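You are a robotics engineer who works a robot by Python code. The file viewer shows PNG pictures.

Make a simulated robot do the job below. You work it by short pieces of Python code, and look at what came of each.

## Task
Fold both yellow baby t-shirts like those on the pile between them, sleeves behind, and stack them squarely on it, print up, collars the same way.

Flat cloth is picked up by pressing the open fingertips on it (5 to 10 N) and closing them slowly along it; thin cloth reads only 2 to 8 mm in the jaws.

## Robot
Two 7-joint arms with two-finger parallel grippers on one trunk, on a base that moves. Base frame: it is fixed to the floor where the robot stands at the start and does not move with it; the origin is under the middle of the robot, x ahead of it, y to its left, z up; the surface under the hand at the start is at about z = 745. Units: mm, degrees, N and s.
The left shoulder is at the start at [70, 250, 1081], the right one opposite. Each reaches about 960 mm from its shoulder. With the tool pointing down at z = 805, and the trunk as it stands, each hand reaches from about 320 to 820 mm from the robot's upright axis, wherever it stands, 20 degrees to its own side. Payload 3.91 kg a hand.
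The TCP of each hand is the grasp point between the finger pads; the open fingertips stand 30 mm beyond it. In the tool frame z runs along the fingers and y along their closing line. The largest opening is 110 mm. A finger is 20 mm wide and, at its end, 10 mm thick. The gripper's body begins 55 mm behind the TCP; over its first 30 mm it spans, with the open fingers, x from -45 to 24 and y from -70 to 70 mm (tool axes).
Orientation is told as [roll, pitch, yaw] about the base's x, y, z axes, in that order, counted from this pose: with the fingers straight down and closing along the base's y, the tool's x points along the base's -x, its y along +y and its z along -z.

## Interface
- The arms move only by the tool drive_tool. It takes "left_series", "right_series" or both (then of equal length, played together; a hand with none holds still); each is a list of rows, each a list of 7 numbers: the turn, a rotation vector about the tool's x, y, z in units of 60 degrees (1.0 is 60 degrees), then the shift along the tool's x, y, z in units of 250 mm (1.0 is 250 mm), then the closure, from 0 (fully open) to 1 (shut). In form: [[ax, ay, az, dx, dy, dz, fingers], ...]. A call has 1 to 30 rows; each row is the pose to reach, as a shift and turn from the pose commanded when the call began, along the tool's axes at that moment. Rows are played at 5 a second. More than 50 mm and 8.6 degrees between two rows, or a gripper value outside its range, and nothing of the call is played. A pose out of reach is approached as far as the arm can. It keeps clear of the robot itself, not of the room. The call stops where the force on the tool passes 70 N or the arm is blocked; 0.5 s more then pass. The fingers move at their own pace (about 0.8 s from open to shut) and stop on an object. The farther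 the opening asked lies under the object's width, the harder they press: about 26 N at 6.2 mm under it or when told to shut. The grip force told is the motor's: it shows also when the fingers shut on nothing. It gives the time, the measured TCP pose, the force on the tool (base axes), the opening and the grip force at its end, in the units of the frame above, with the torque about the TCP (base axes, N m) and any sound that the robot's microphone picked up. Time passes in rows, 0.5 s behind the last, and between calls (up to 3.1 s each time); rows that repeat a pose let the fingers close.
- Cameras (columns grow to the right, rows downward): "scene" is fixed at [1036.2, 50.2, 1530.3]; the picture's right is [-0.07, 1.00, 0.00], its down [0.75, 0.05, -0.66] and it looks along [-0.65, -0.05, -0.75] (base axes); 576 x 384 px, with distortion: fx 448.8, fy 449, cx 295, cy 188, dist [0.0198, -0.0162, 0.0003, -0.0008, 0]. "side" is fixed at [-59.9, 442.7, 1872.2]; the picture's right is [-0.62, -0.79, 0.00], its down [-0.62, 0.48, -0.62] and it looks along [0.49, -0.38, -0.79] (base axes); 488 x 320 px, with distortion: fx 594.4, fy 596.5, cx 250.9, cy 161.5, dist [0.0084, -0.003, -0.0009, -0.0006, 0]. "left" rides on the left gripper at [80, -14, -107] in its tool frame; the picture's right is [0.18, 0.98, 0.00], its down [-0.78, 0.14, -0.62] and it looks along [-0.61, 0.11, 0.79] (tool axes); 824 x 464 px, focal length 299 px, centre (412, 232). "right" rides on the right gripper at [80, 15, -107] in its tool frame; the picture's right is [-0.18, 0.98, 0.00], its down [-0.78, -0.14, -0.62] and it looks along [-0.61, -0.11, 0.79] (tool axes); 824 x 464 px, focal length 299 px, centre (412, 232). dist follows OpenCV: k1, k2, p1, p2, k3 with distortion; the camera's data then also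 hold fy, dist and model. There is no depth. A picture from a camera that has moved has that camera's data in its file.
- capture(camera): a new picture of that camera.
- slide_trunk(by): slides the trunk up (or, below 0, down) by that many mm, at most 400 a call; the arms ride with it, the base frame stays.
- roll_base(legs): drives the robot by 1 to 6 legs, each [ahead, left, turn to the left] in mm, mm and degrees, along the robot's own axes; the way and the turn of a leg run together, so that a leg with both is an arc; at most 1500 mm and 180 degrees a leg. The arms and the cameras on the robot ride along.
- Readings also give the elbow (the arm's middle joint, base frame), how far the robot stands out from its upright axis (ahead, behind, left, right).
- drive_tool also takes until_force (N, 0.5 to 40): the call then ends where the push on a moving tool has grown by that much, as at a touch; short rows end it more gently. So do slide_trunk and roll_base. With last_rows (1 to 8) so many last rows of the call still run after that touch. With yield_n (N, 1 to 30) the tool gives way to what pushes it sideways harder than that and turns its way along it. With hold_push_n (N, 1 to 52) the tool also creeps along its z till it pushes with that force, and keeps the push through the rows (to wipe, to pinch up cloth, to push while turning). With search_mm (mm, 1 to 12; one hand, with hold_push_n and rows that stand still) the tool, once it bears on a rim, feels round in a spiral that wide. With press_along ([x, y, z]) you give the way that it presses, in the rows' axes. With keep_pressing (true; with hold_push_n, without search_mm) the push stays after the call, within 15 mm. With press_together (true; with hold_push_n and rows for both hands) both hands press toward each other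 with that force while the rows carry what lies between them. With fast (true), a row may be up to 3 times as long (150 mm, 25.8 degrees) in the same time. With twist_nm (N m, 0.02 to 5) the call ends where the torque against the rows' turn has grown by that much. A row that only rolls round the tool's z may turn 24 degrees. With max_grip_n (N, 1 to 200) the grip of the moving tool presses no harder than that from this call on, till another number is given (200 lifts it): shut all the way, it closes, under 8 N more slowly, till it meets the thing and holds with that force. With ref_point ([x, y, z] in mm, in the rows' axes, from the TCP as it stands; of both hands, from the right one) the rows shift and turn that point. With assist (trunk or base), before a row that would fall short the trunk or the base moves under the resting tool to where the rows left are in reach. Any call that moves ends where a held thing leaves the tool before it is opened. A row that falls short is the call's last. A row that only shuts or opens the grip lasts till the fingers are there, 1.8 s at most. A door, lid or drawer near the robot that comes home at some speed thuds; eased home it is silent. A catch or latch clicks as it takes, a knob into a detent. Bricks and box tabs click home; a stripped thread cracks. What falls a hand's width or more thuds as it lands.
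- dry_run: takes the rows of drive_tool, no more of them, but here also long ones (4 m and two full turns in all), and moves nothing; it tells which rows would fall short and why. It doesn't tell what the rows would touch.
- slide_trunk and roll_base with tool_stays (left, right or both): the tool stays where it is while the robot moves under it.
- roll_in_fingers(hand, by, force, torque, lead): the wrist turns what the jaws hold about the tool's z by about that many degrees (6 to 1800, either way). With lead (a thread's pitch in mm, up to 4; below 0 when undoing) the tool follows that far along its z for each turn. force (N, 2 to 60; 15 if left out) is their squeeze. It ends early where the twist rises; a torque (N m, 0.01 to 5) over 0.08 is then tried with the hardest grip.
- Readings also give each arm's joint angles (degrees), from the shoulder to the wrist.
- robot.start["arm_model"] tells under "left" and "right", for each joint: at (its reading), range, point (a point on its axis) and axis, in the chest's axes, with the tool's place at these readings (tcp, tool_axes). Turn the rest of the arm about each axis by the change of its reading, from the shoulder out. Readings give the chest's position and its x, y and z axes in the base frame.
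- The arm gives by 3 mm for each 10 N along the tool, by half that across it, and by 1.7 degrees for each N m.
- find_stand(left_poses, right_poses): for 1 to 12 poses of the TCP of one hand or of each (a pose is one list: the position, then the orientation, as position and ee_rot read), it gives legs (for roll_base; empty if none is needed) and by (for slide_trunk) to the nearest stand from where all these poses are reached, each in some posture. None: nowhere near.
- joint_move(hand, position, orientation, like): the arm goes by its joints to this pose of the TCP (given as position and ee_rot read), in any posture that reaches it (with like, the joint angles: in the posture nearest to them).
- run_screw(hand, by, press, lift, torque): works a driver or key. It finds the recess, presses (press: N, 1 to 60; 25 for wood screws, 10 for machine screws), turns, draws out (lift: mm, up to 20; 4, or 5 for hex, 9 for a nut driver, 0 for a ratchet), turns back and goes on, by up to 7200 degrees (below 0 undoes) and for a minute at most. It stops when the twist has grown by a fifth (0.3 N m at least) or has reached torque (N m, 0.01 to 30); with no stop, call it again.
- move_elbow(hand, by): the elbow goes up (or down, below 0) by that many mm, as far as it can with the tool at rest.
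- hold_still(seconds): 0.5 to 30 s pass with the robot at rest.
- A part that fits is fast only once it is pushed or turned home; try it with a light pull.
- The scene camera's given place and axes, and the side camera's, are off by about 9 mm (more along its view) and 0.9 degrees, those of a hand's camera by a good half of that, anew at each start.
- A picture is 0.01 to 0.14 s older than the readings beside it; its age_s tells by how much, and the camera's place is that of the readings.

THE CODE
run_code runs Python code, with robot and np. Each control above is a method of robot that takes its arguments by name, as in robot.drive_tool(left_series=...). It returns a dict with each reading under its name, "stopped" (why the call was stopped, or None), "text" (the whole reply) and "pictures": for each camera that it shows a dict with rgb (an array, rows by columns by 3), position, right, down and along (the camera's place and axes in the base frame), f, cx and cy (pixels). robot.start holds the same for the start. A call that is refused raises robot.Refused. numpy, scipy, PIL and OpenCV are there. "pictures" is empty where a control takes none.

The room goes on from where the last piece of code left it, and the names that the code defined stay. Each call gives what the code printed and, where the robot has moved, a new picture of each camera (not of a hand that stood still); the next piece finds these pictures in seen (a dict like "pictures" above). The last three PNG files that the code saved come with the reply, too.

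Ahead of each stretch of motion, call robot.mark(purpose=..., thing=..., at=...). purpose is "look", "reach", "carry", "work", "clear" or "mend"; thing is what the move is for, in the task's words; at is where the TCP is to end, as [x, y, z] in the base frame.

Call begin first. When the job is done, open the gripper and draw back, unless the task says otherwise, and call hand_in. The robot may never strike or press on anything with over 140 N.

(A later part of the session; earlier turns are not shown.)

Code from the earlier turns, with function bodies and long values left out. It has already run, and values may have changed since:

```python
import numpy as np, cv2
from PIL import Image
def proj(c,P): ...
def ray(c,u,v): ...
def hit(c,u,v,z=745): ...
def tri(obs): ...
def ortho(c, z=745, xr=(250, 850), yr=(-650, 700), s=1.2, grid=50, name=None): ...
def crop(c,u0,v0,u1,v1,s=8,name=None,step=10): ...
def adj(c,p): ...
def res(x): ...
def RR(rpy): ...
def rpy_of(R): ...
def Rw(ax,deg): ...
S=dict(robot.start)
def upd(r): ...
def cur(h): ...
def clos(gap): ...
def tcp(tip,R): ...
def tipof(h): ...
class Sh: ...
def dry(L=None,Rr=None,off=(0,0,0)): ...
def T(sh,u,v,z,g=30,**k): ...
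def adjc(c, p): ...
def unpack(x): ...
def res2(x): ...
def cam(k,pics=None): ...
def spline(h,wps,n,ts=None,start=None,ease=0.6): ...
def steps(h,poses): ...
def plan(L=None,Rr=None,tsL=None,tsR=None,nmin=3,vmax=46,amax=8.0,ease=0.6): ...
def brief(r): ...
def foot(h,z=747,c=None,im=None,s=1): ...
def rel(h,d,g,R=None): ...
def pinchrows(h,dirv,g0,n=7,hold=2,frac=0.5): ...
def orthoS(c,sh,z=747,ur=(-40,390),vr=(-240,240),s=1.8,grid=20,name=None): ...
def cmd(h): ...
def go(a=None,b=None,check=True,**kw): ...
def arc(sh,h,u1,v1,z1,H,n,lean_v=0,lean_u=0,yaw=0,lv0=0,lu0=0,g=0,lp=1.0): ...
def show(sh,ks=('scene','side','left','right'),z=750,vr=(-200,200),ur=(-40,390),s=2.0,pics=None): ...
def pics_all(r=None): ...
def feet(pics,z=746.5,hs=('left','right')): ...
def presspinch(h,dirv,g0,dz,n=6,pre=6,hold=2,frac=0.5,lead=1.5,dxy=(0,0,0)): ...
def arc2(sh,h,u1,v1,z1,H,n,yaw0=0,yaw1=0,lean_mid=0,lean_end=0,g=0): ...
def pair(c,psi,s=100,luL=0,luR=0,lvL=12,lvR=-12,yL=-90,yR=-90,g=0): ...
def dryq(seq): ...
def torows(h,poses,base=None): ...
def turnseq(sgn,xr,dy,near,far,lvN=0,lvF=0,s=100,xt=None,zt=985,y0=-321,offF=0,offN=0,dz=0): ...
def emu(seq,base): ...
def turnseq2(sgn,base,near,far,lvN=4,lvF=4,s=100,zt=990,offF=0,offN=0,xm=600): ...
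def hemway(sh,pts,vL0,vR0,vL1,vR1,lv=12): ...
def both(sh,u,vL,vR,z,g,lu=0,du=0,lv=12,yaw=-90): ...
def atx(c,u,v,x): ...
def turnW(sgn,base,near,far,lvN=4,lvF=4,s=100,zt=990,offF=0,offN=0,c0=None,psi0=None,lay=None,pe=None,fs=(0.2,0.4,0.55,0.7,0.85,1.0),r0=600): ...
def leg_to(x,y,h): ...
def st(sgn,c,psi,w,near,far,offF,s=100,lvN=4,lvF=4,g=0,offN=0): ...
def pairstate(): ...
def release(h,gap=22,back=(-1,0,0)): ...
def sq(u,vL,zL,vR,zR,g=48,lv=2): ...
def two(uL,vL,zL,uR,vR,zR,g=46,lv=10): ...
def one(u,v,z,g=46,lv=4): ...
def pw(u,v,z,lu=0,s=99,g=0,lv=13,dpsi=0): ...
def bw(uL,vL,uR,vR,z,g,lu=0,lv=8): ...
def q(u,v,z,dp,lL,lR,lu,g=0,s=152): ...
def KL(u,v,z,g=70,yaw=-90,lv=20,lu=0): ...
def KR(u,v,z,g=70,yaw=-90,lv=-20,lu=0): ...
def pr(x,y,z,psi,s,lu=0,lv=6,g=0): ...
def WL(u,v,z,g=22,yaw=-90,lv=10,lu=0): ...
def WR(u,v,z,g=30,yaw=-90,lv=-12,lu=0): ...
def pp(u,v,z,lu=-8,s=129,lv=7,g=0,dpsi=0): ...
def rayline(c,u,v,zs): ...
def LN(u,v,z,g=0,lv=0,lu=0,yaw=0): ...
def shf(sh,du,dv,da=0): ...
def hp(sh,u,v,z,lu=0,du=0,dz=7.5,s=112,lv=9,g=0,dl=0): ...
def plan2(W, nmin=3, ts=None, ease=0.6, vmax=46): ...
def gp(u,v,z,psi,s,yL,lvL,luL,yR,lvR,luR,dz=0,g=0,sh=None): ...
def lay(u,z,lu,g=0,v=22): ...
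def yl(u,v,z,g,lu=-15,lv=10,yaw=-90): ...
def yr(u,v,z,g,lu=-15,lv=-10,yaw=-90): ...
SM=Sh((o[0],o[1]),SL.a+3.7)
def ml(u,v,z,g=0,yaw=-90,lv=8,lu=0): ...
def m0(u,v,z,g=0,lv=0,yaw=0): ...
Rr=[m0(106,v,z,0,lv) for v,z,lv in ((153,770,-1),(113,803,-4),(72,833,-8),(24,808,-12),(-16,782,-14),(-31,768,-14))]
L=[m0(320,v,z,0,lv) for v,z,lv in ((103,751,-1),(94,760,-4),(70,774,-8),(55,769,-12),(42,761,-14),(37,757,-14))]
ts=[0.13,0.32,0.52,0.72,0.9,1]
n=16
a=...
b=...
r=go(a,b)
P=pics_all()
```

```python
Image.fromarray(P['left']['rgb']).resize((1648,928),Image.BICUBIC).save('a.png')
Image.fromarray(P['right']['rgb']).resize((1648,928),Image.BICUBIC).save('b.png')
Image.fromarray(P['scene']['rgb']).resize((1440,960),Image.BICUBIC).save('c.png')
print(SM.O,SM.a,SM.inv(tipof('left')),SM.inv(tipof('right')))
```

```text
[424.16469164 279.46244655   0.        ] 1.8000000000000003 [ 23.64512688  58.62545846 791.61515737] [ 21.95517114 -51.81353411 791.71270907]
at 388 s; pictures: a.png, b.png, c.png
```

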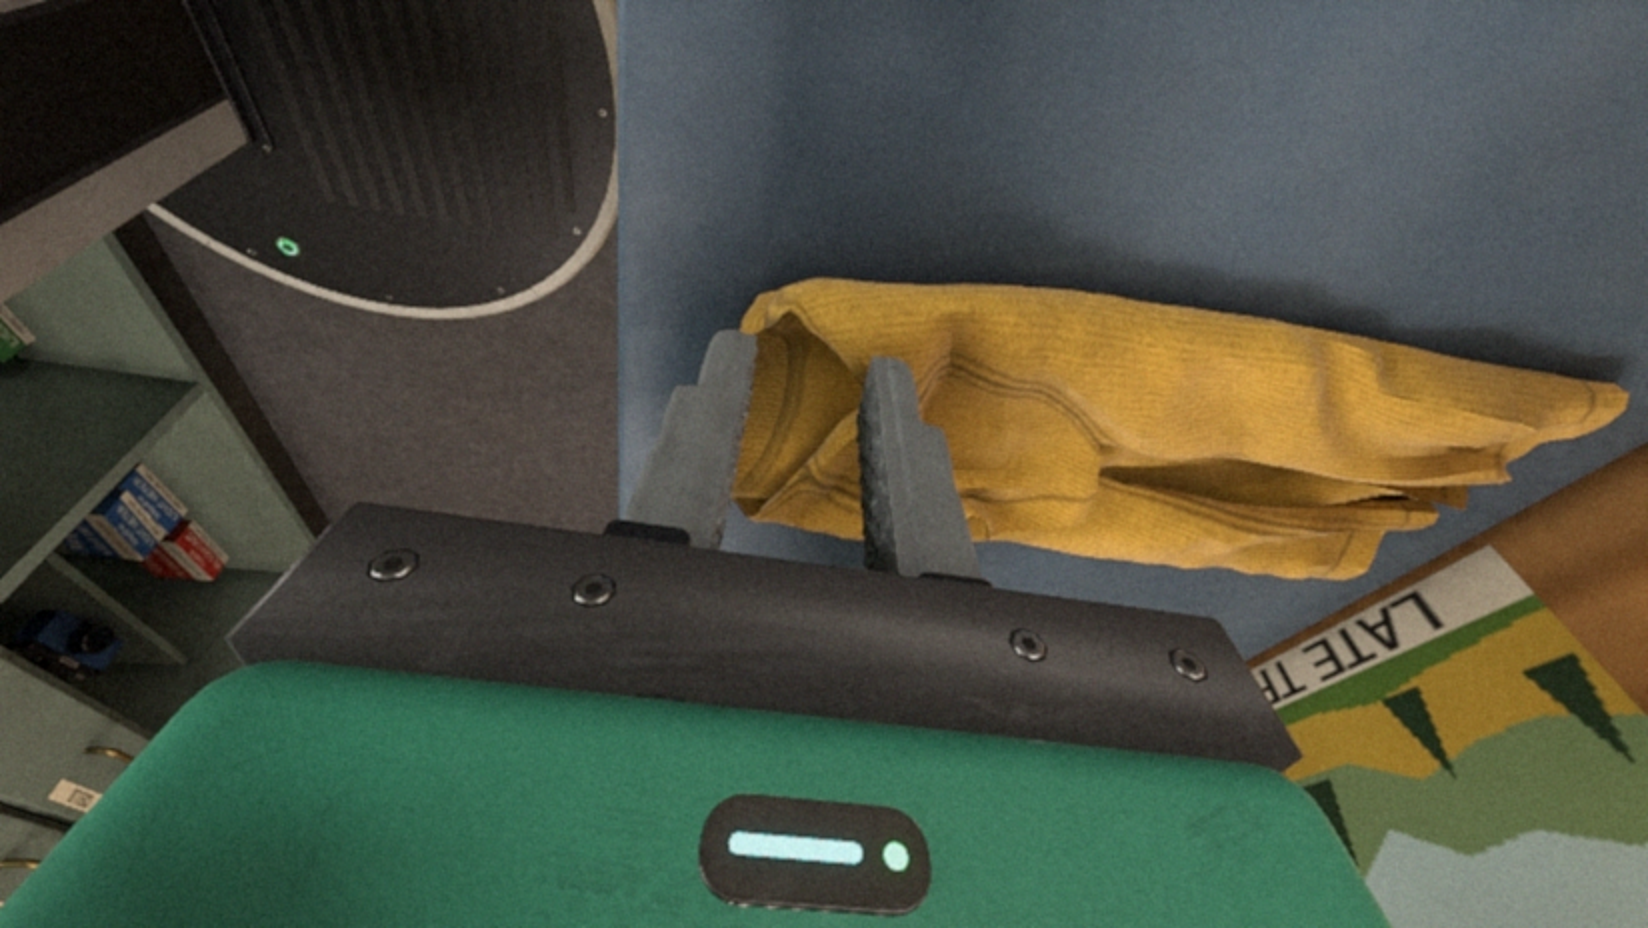

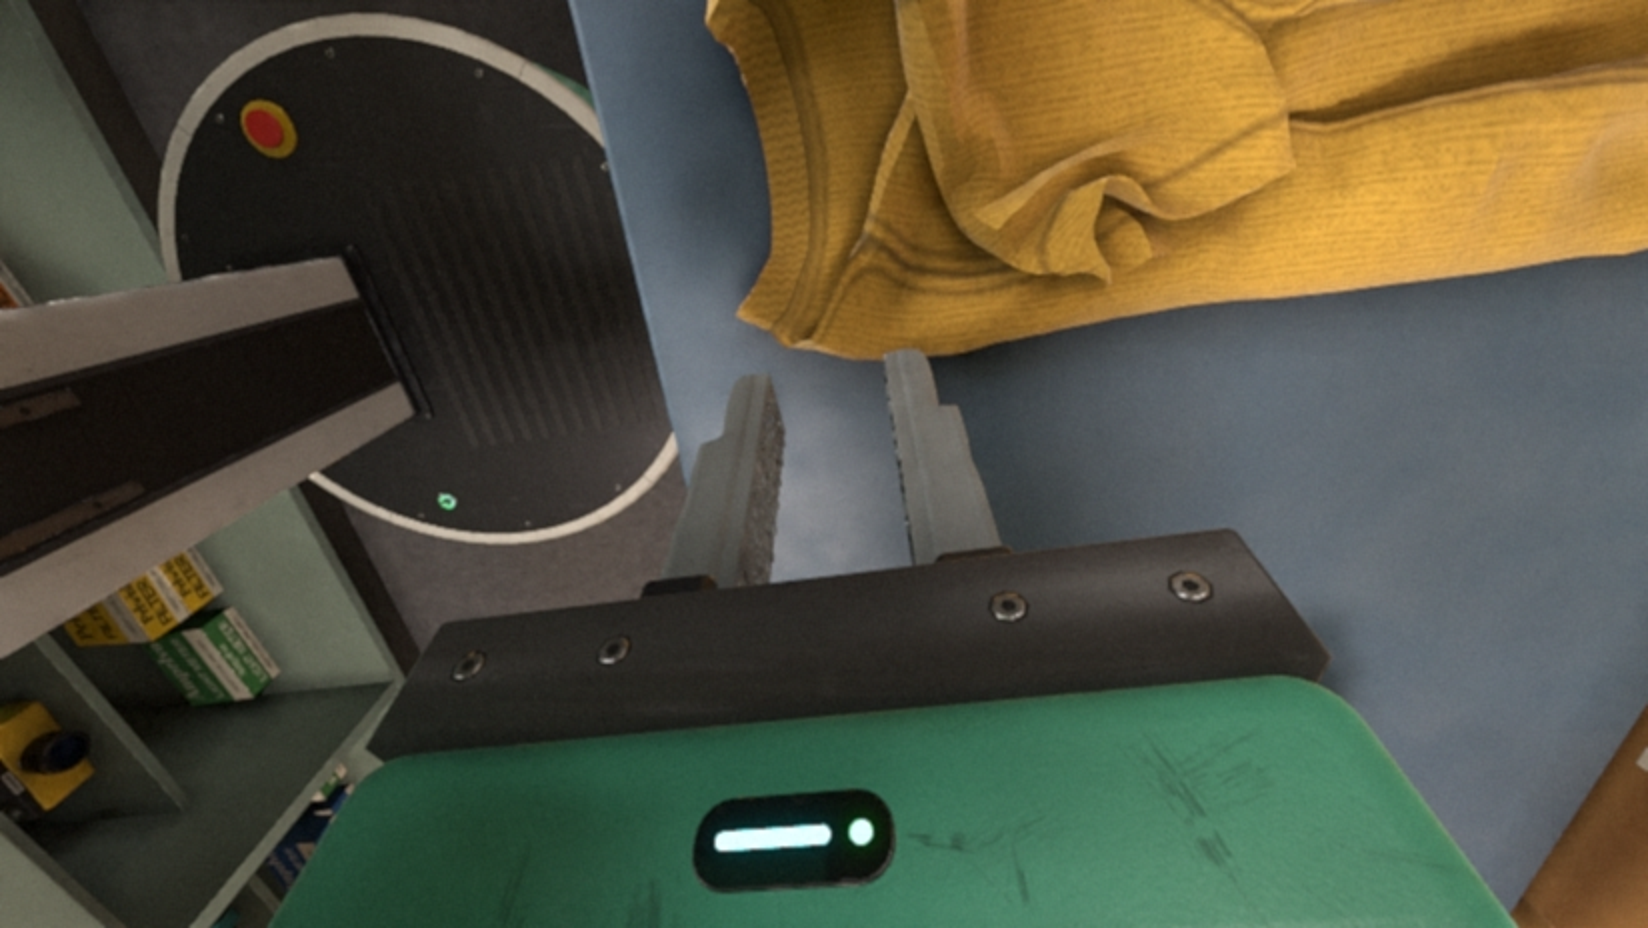

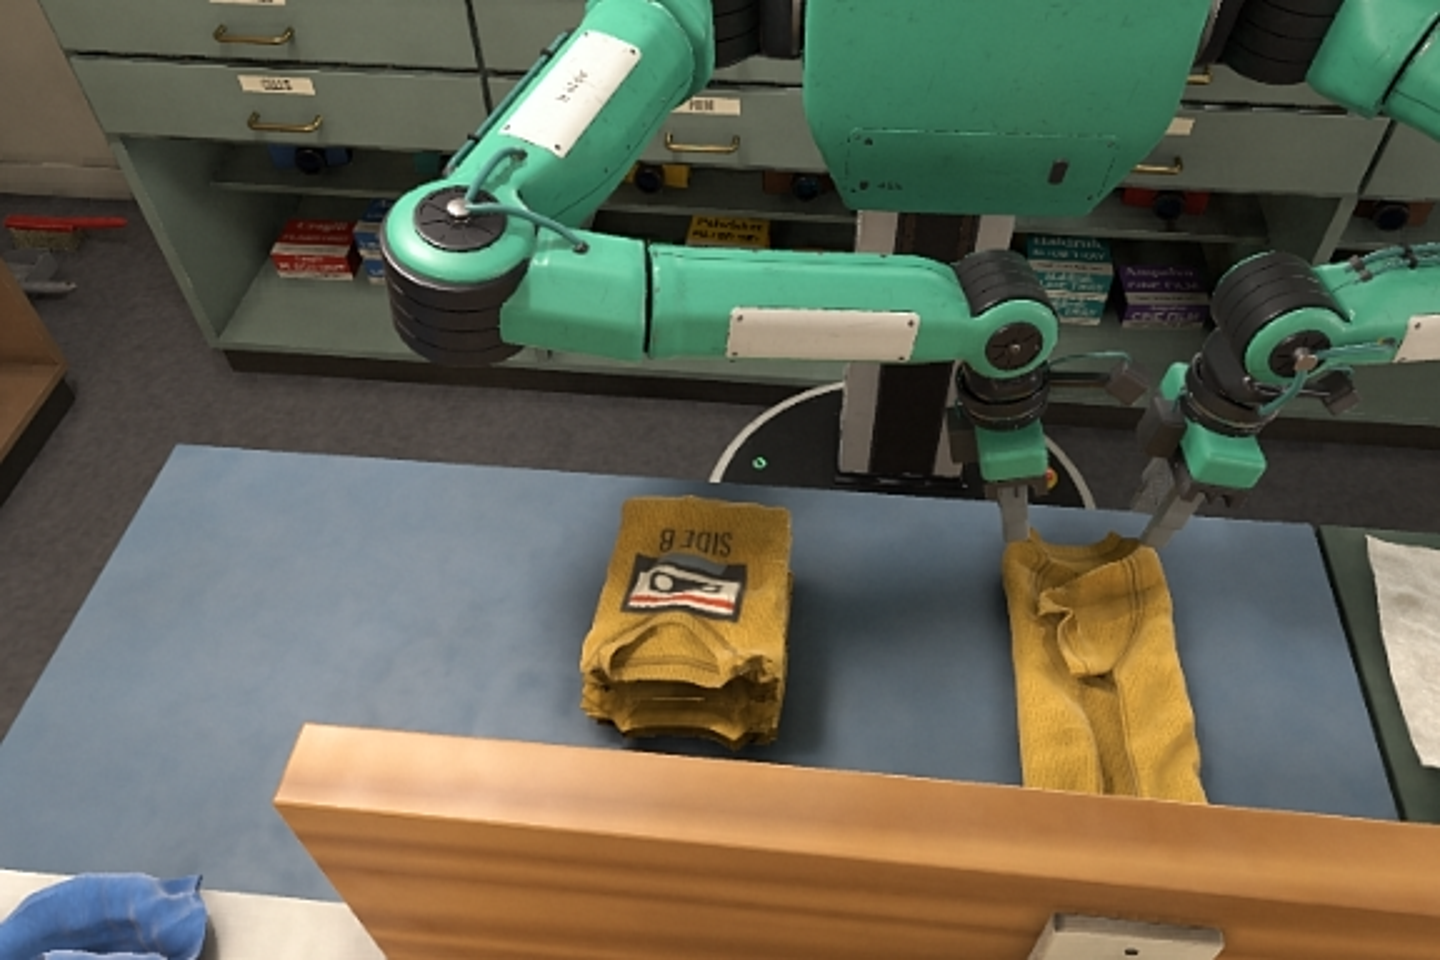

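```python
W=[(ml(25,53,768,g=36,lv=12,lu=-5),ml(21,-47.5,768,g=35,lv=-12,lu=-5))]
a,b=plan2(W,nmin=3)
robot.mark(purpose="reach",thing="left yellow baby t-shirt, both shoulders",at=[float(x) for x in tcp(SM(25,53,746),W[0][0][1])])
r=go(a,b)
if r and not r['stopped']:
    P=pics_all(r)
    Image.fromarray(P['left']['rgb']).resize((1648,928),Image.BICUBIC).save('a.png')
    Image.fromarray(P['right']['rgb']).resize((1648,928),Image.BICUBIC).save('b.png')
    print(SM.inv(tipof('left')),SM.inv(tipof('right')))
```

```text
rows 3 spacing 101 108
t 388.7 stopped None
left tip [448.  333.3 768.1] rot [5.3, -12.0, -89.4] F [0.4, 0.1, -0.2] M [-0.02, 0.06, -0.01] gap 36.1 gf 0.0 j [76.4, 50.4, -93.1, 132.2, 70.1, -73.4, -5.6]
right tip [446.4 232.4 768. ] rot [5.6, 11.8, -87.2] F [0.3, 0.0, 0.0] M [0.0, 0.04, 0.01] gap 36.1 gf 0.1 j [85.7, 20.3, -101.9, 120.3, -108.3, 69.9, 11.2]
left joints allow a turn about the tool's z of: [170.0, -180.0]
right joints allow a turn about the tool's z of: [190.0, -190.0]
[ 25.55119695  53.07983757 768.08102826] [ 20.77308931 -47.69716069 767.97413061]
at 389 s; pictures: scene, right, left, side, a.png, b.png
```

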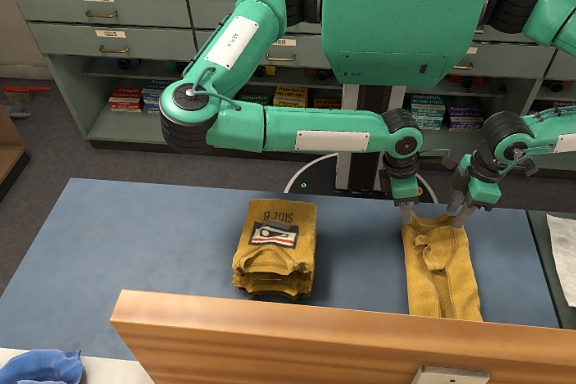

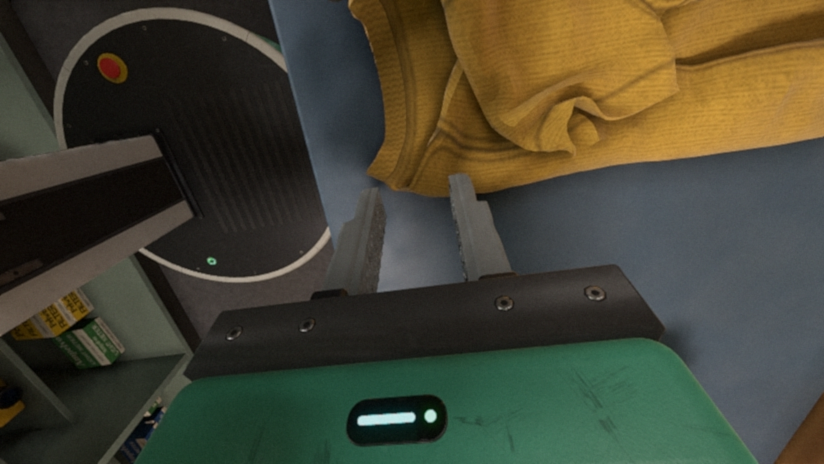

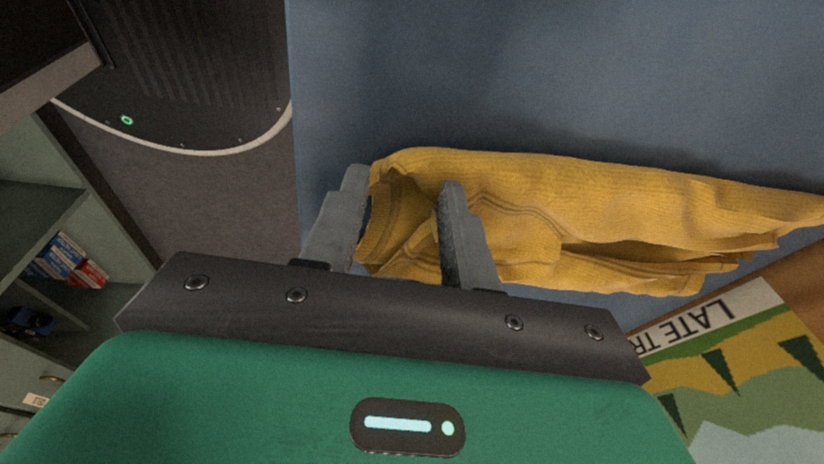

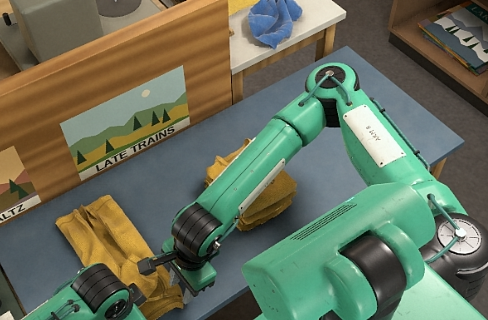

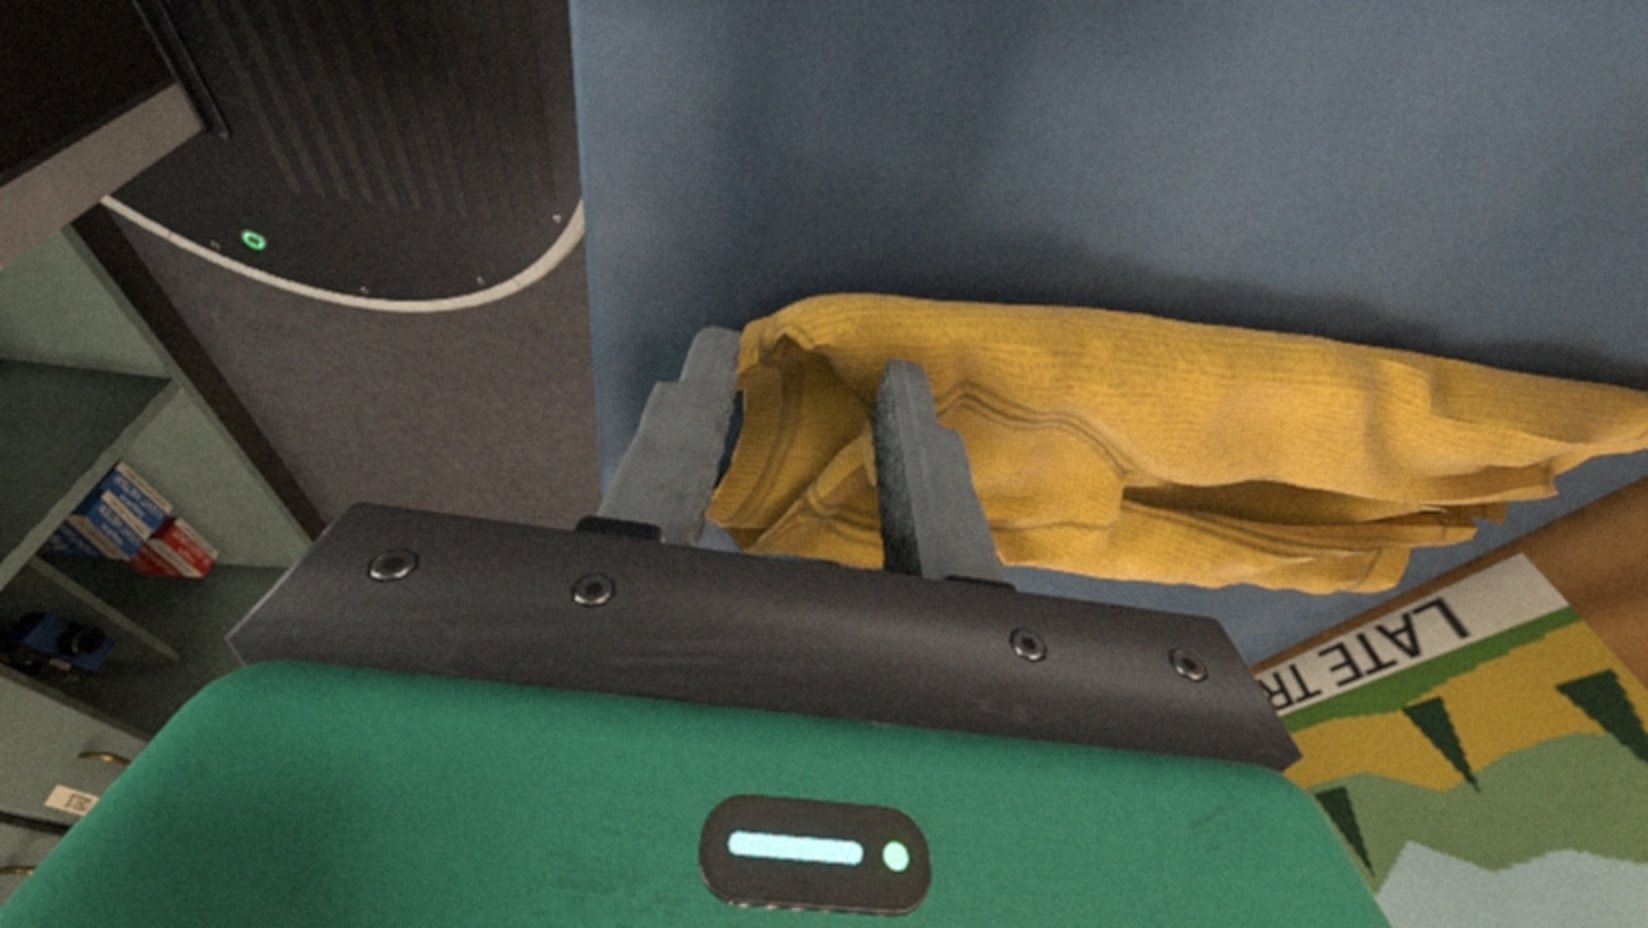

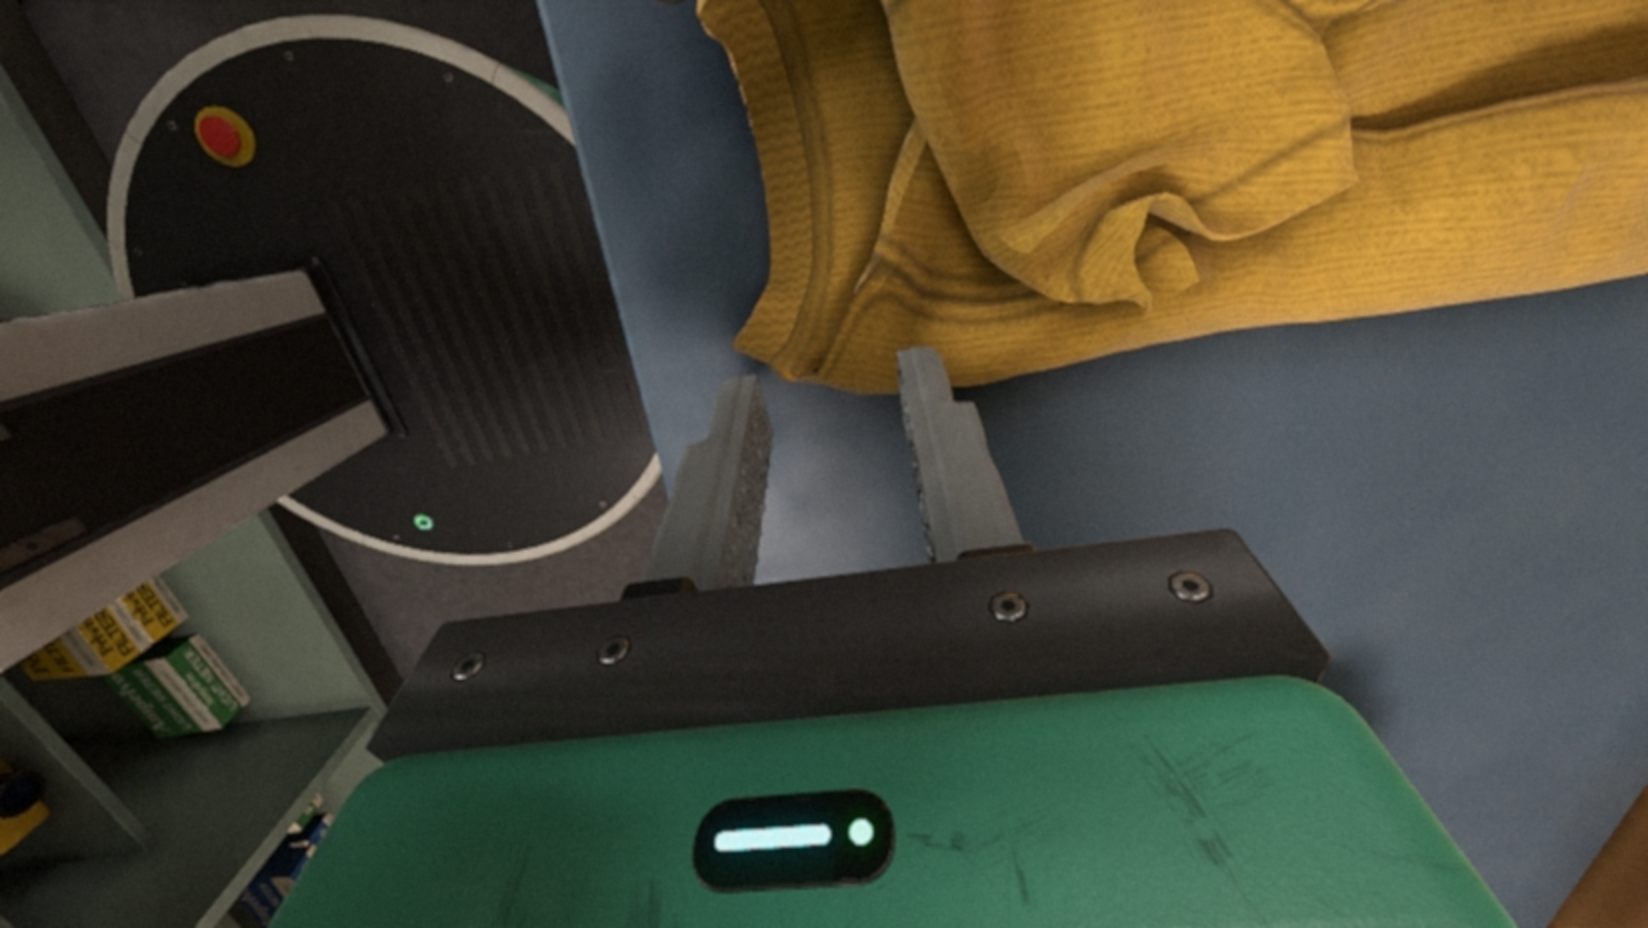

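```python
def foot(h,z,off=(0,0,0)):
    p,R=cur(h); t=p+30*R[:,2]+np.array(off,float); g=S[h+'_finger_gap']; out=[]
    for sg in(-1,1):
        q=[t+R[:,0]*x+R[:,1]*sg*y for x,y in((-10,g/2),(10,g/2),(10,g/2+10),(-10,g/2+10))]
        q=np.array(q); q[:,2]=z; out.append(q)
    return out
ims=[]
for k,box in(('left',(320,120,520,290)),('right',(330,80,530,250)),('scene',(385,190,485,275))):
    c=cam(k,P); s=(5 if k!='scene' else 10)
    a=crop(P[k],*box,s=s,step=0).copy()
    for h in('left','right'):
        for q in foot(h,750):
            uv=(proj(c,q)-np.array(box[:2])+0.5)*s
            cv2.polylines(a,[uv.astype(np.int32)],True,(255,0,0),1)
    ims.append(a)
Image.fromarray(np.hstack(ims[:2])).save('a.png'); Image.fromarray(ims[2]).save('b.png')
```

```text
at 389 s; pictures: a.png, b.png
```

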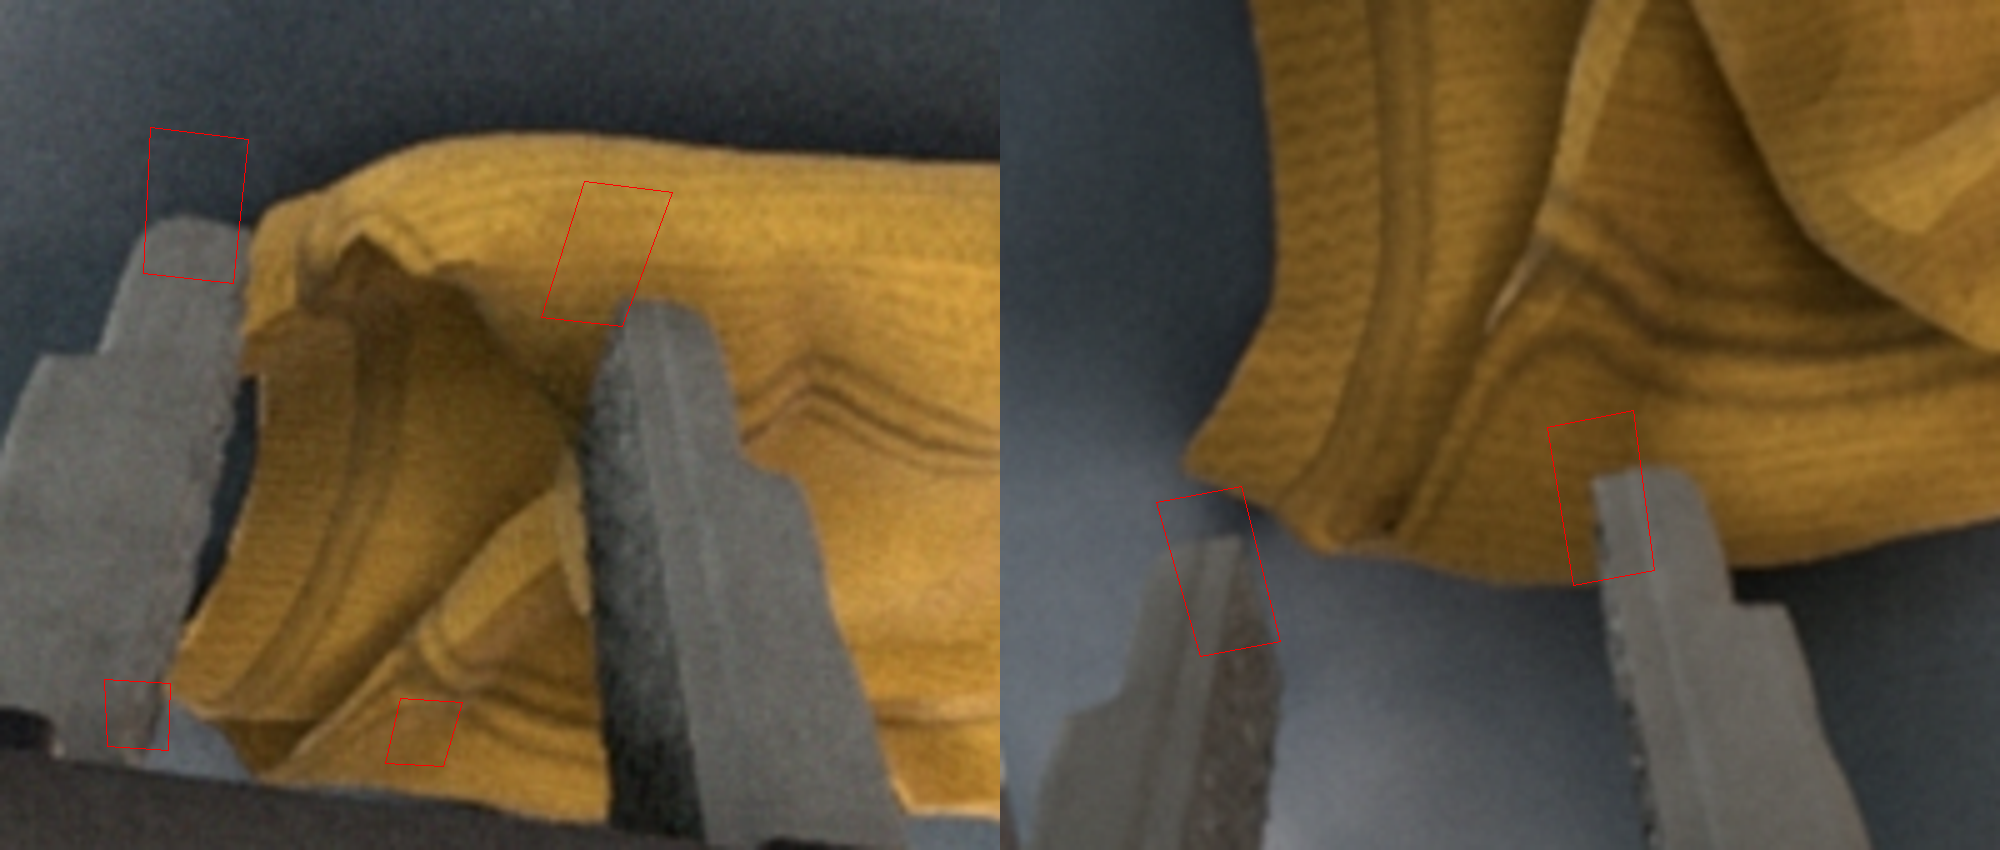

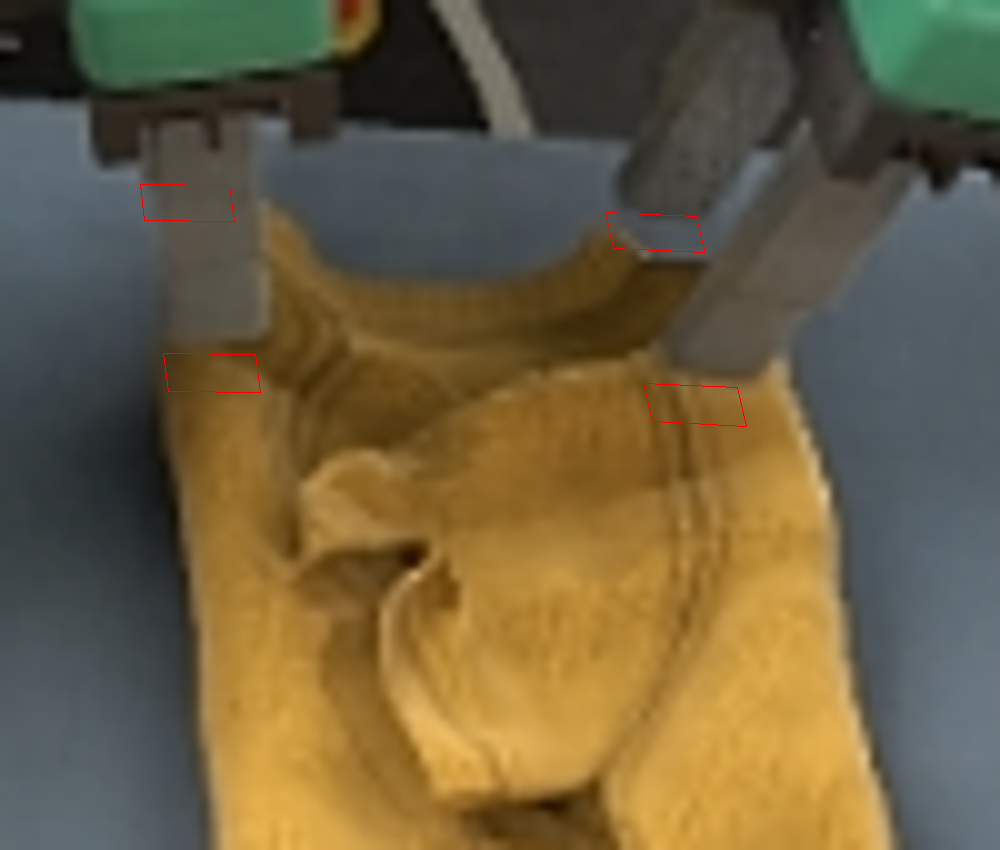

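```python
robot.mark(purpose="work",thing="left yellow baby t-shirt, pinch both shoulders",at=[float(x) for x in tcp(SM(42,53,747),cur('left')[1])])
a=presspinch('left',SM.u,36,17.5,n=8,dxy=-1*SM.u)
b=presspinch('right',SM.u,36,17.5,n=8,dxy=0.5*SM.v)
r=go(a,b,check=False,hold_push_n=7)
P=pics_all(r)
print(SM.inv(tipof('left')),SM.inv(tipof('right')))
Image.fromarray(np.hstack([crop(P['left'],320,120,520,290,s=5,step=0),crop(P['right'],330,80,530,250,s=5,step=0)])).save('a.png')
crop(P['scene'],385,190,485,275,s=10,name='b.png',step=0);
```

```text
t 397.1 stopped None
left tip [463.6 331.8 748.1] rot [5.5, -11.7, -89.8] F [-0.3, -0.5, 7.1] M [0.04, 0.03, 0.0] gap 4.4 gf 8.3 j [74.5, 49.2, -93.7, 128.6, 68.5, -72.1, -8.0]
right tip [463.6 235.4 747.1] rot [5.4, 12.1, -87.2] F [-1.2, -0.9, 6.8] M [-0.02, 0.02, 0.01] gap 3.9 gf 26.0 j [83.6, 20.2, -102.7, 116.5, -109.4, 68.0, 8.0]
left joints allow a turn about the tool's z of: [170.0, -190.0]
right joints allow a turn about the tool's z of: [200.0, -190.0]
[ 41.05487615  51.02763041 748.05856011] [ 38.04557529 -45.28874543 747.096686  ]
at 397 s; pictures: scene, right, left, side, a.png, b.png
```

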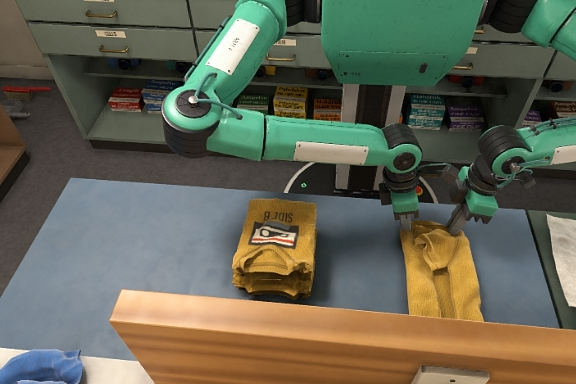

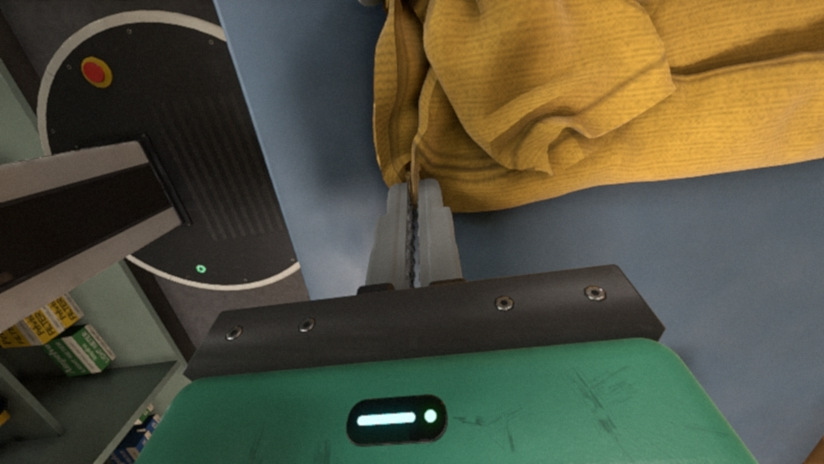

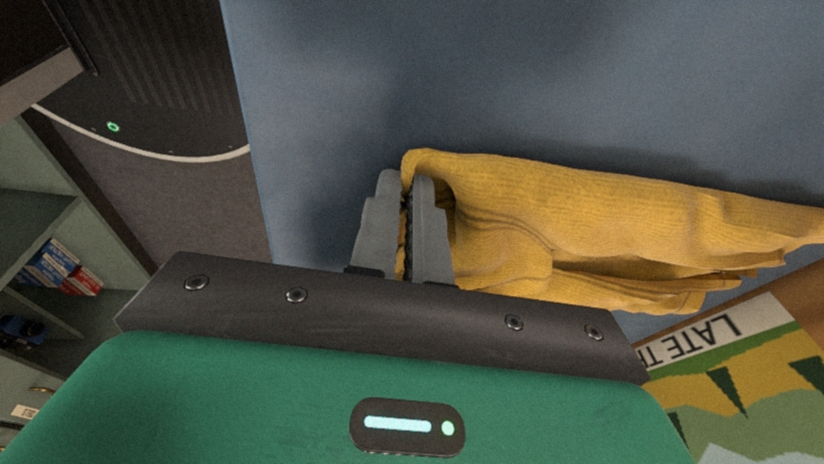

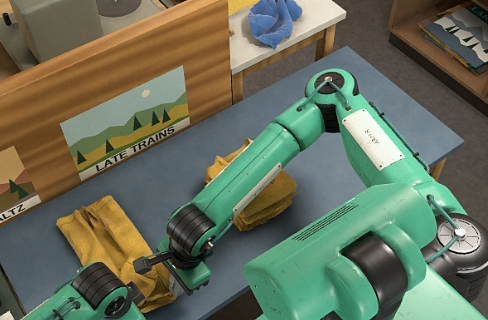

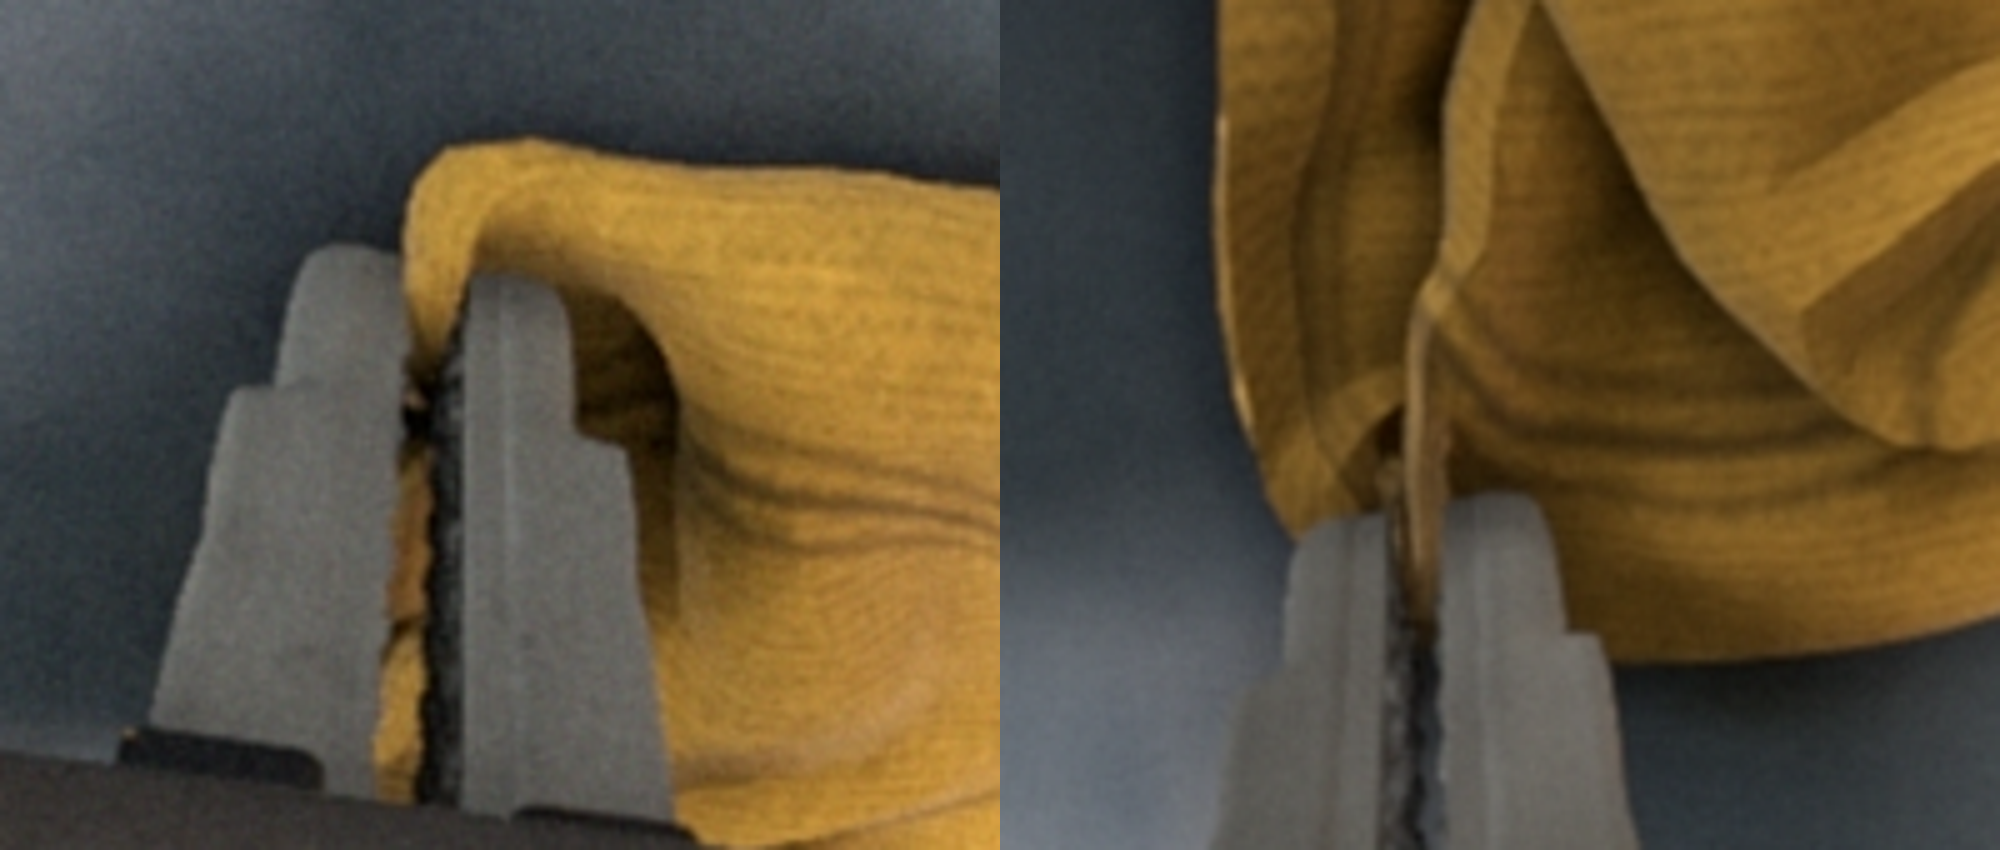

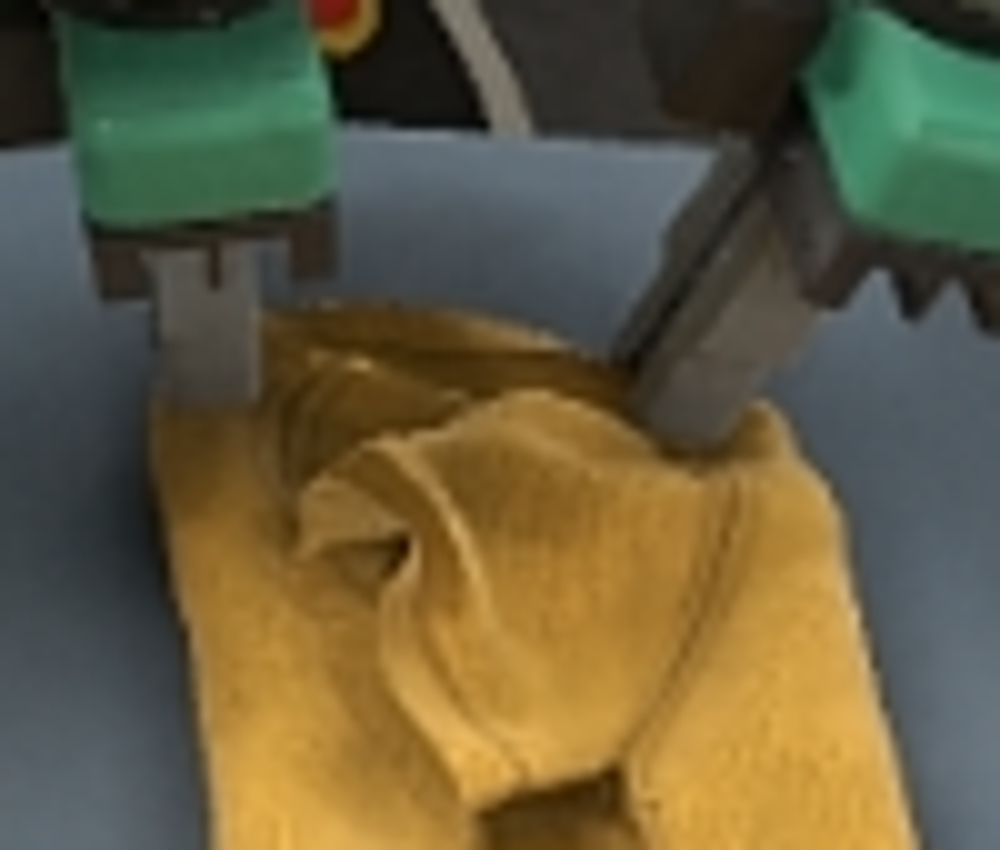

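```python
S['left_finger_gap']=S['right_finger_gap']=0
W=[hp(SM,40,3,753,lu=-5,du=2.5,dz=0.5,s=98,lv=12),hp(SM,46,3,790,lu=-6,du=1.5,dz=0,s=105,lv=11),hp(SM,70,3,865,lu=-8,du=0,dz=0,s=107,lv=10)]
a,b=plan2(W,nmin=6)
a=[rel('left',(0,0,0.5),0)]*2+a; b=[rel('right',(0,0,0.5),0)]*2+b
robot.mark(purpose="carry",thing="left yellow baby t-shirt, lift by the shoulders",at=[float(x) for x in W[-1][0][0]])
r=go(a,b)
P=pics_all(r)
crop(P['scene'],365,140,505,325,s=6,name='b.png',step=0);
Image.fromarray(np.hstack([crop(P['left'],280,60,620,330,s=3,step=0),crop(P['right'],280,0,620,270,s=3,step=0)])).save('a.png')
```

```text
rows 6 spacing 98 107
t 399.2 stopped None
left tip [492.7 339.1 863.9] rot [7.6, -10.1, -89.6] F [0.2, -0.9, -0.9] M [-0.02, 0.01, 0.0] gap 4.0 gf 6.7 j [86.3, 49.3, -86.1, 128.6, 82.9, -81.1, -9.6]
right tip [496.5 230.6 864.3] rot [8.1, 9.7, -86.7] F [0.3, 0.7, -0.5] M [0.03, 0.04, 0.0] gap 3.9 gf 25.7 j [94.5, 20.7, -94.8, 116.0, -96.4, 76.0, 3.9]
left joints allow a turn about the tool's z of: [160.0, -180.0]
right joints allow a turn about the tool's z of: [170.0, -170.0]
at 400 s; pictures: scene, right, left, side, b.png
```

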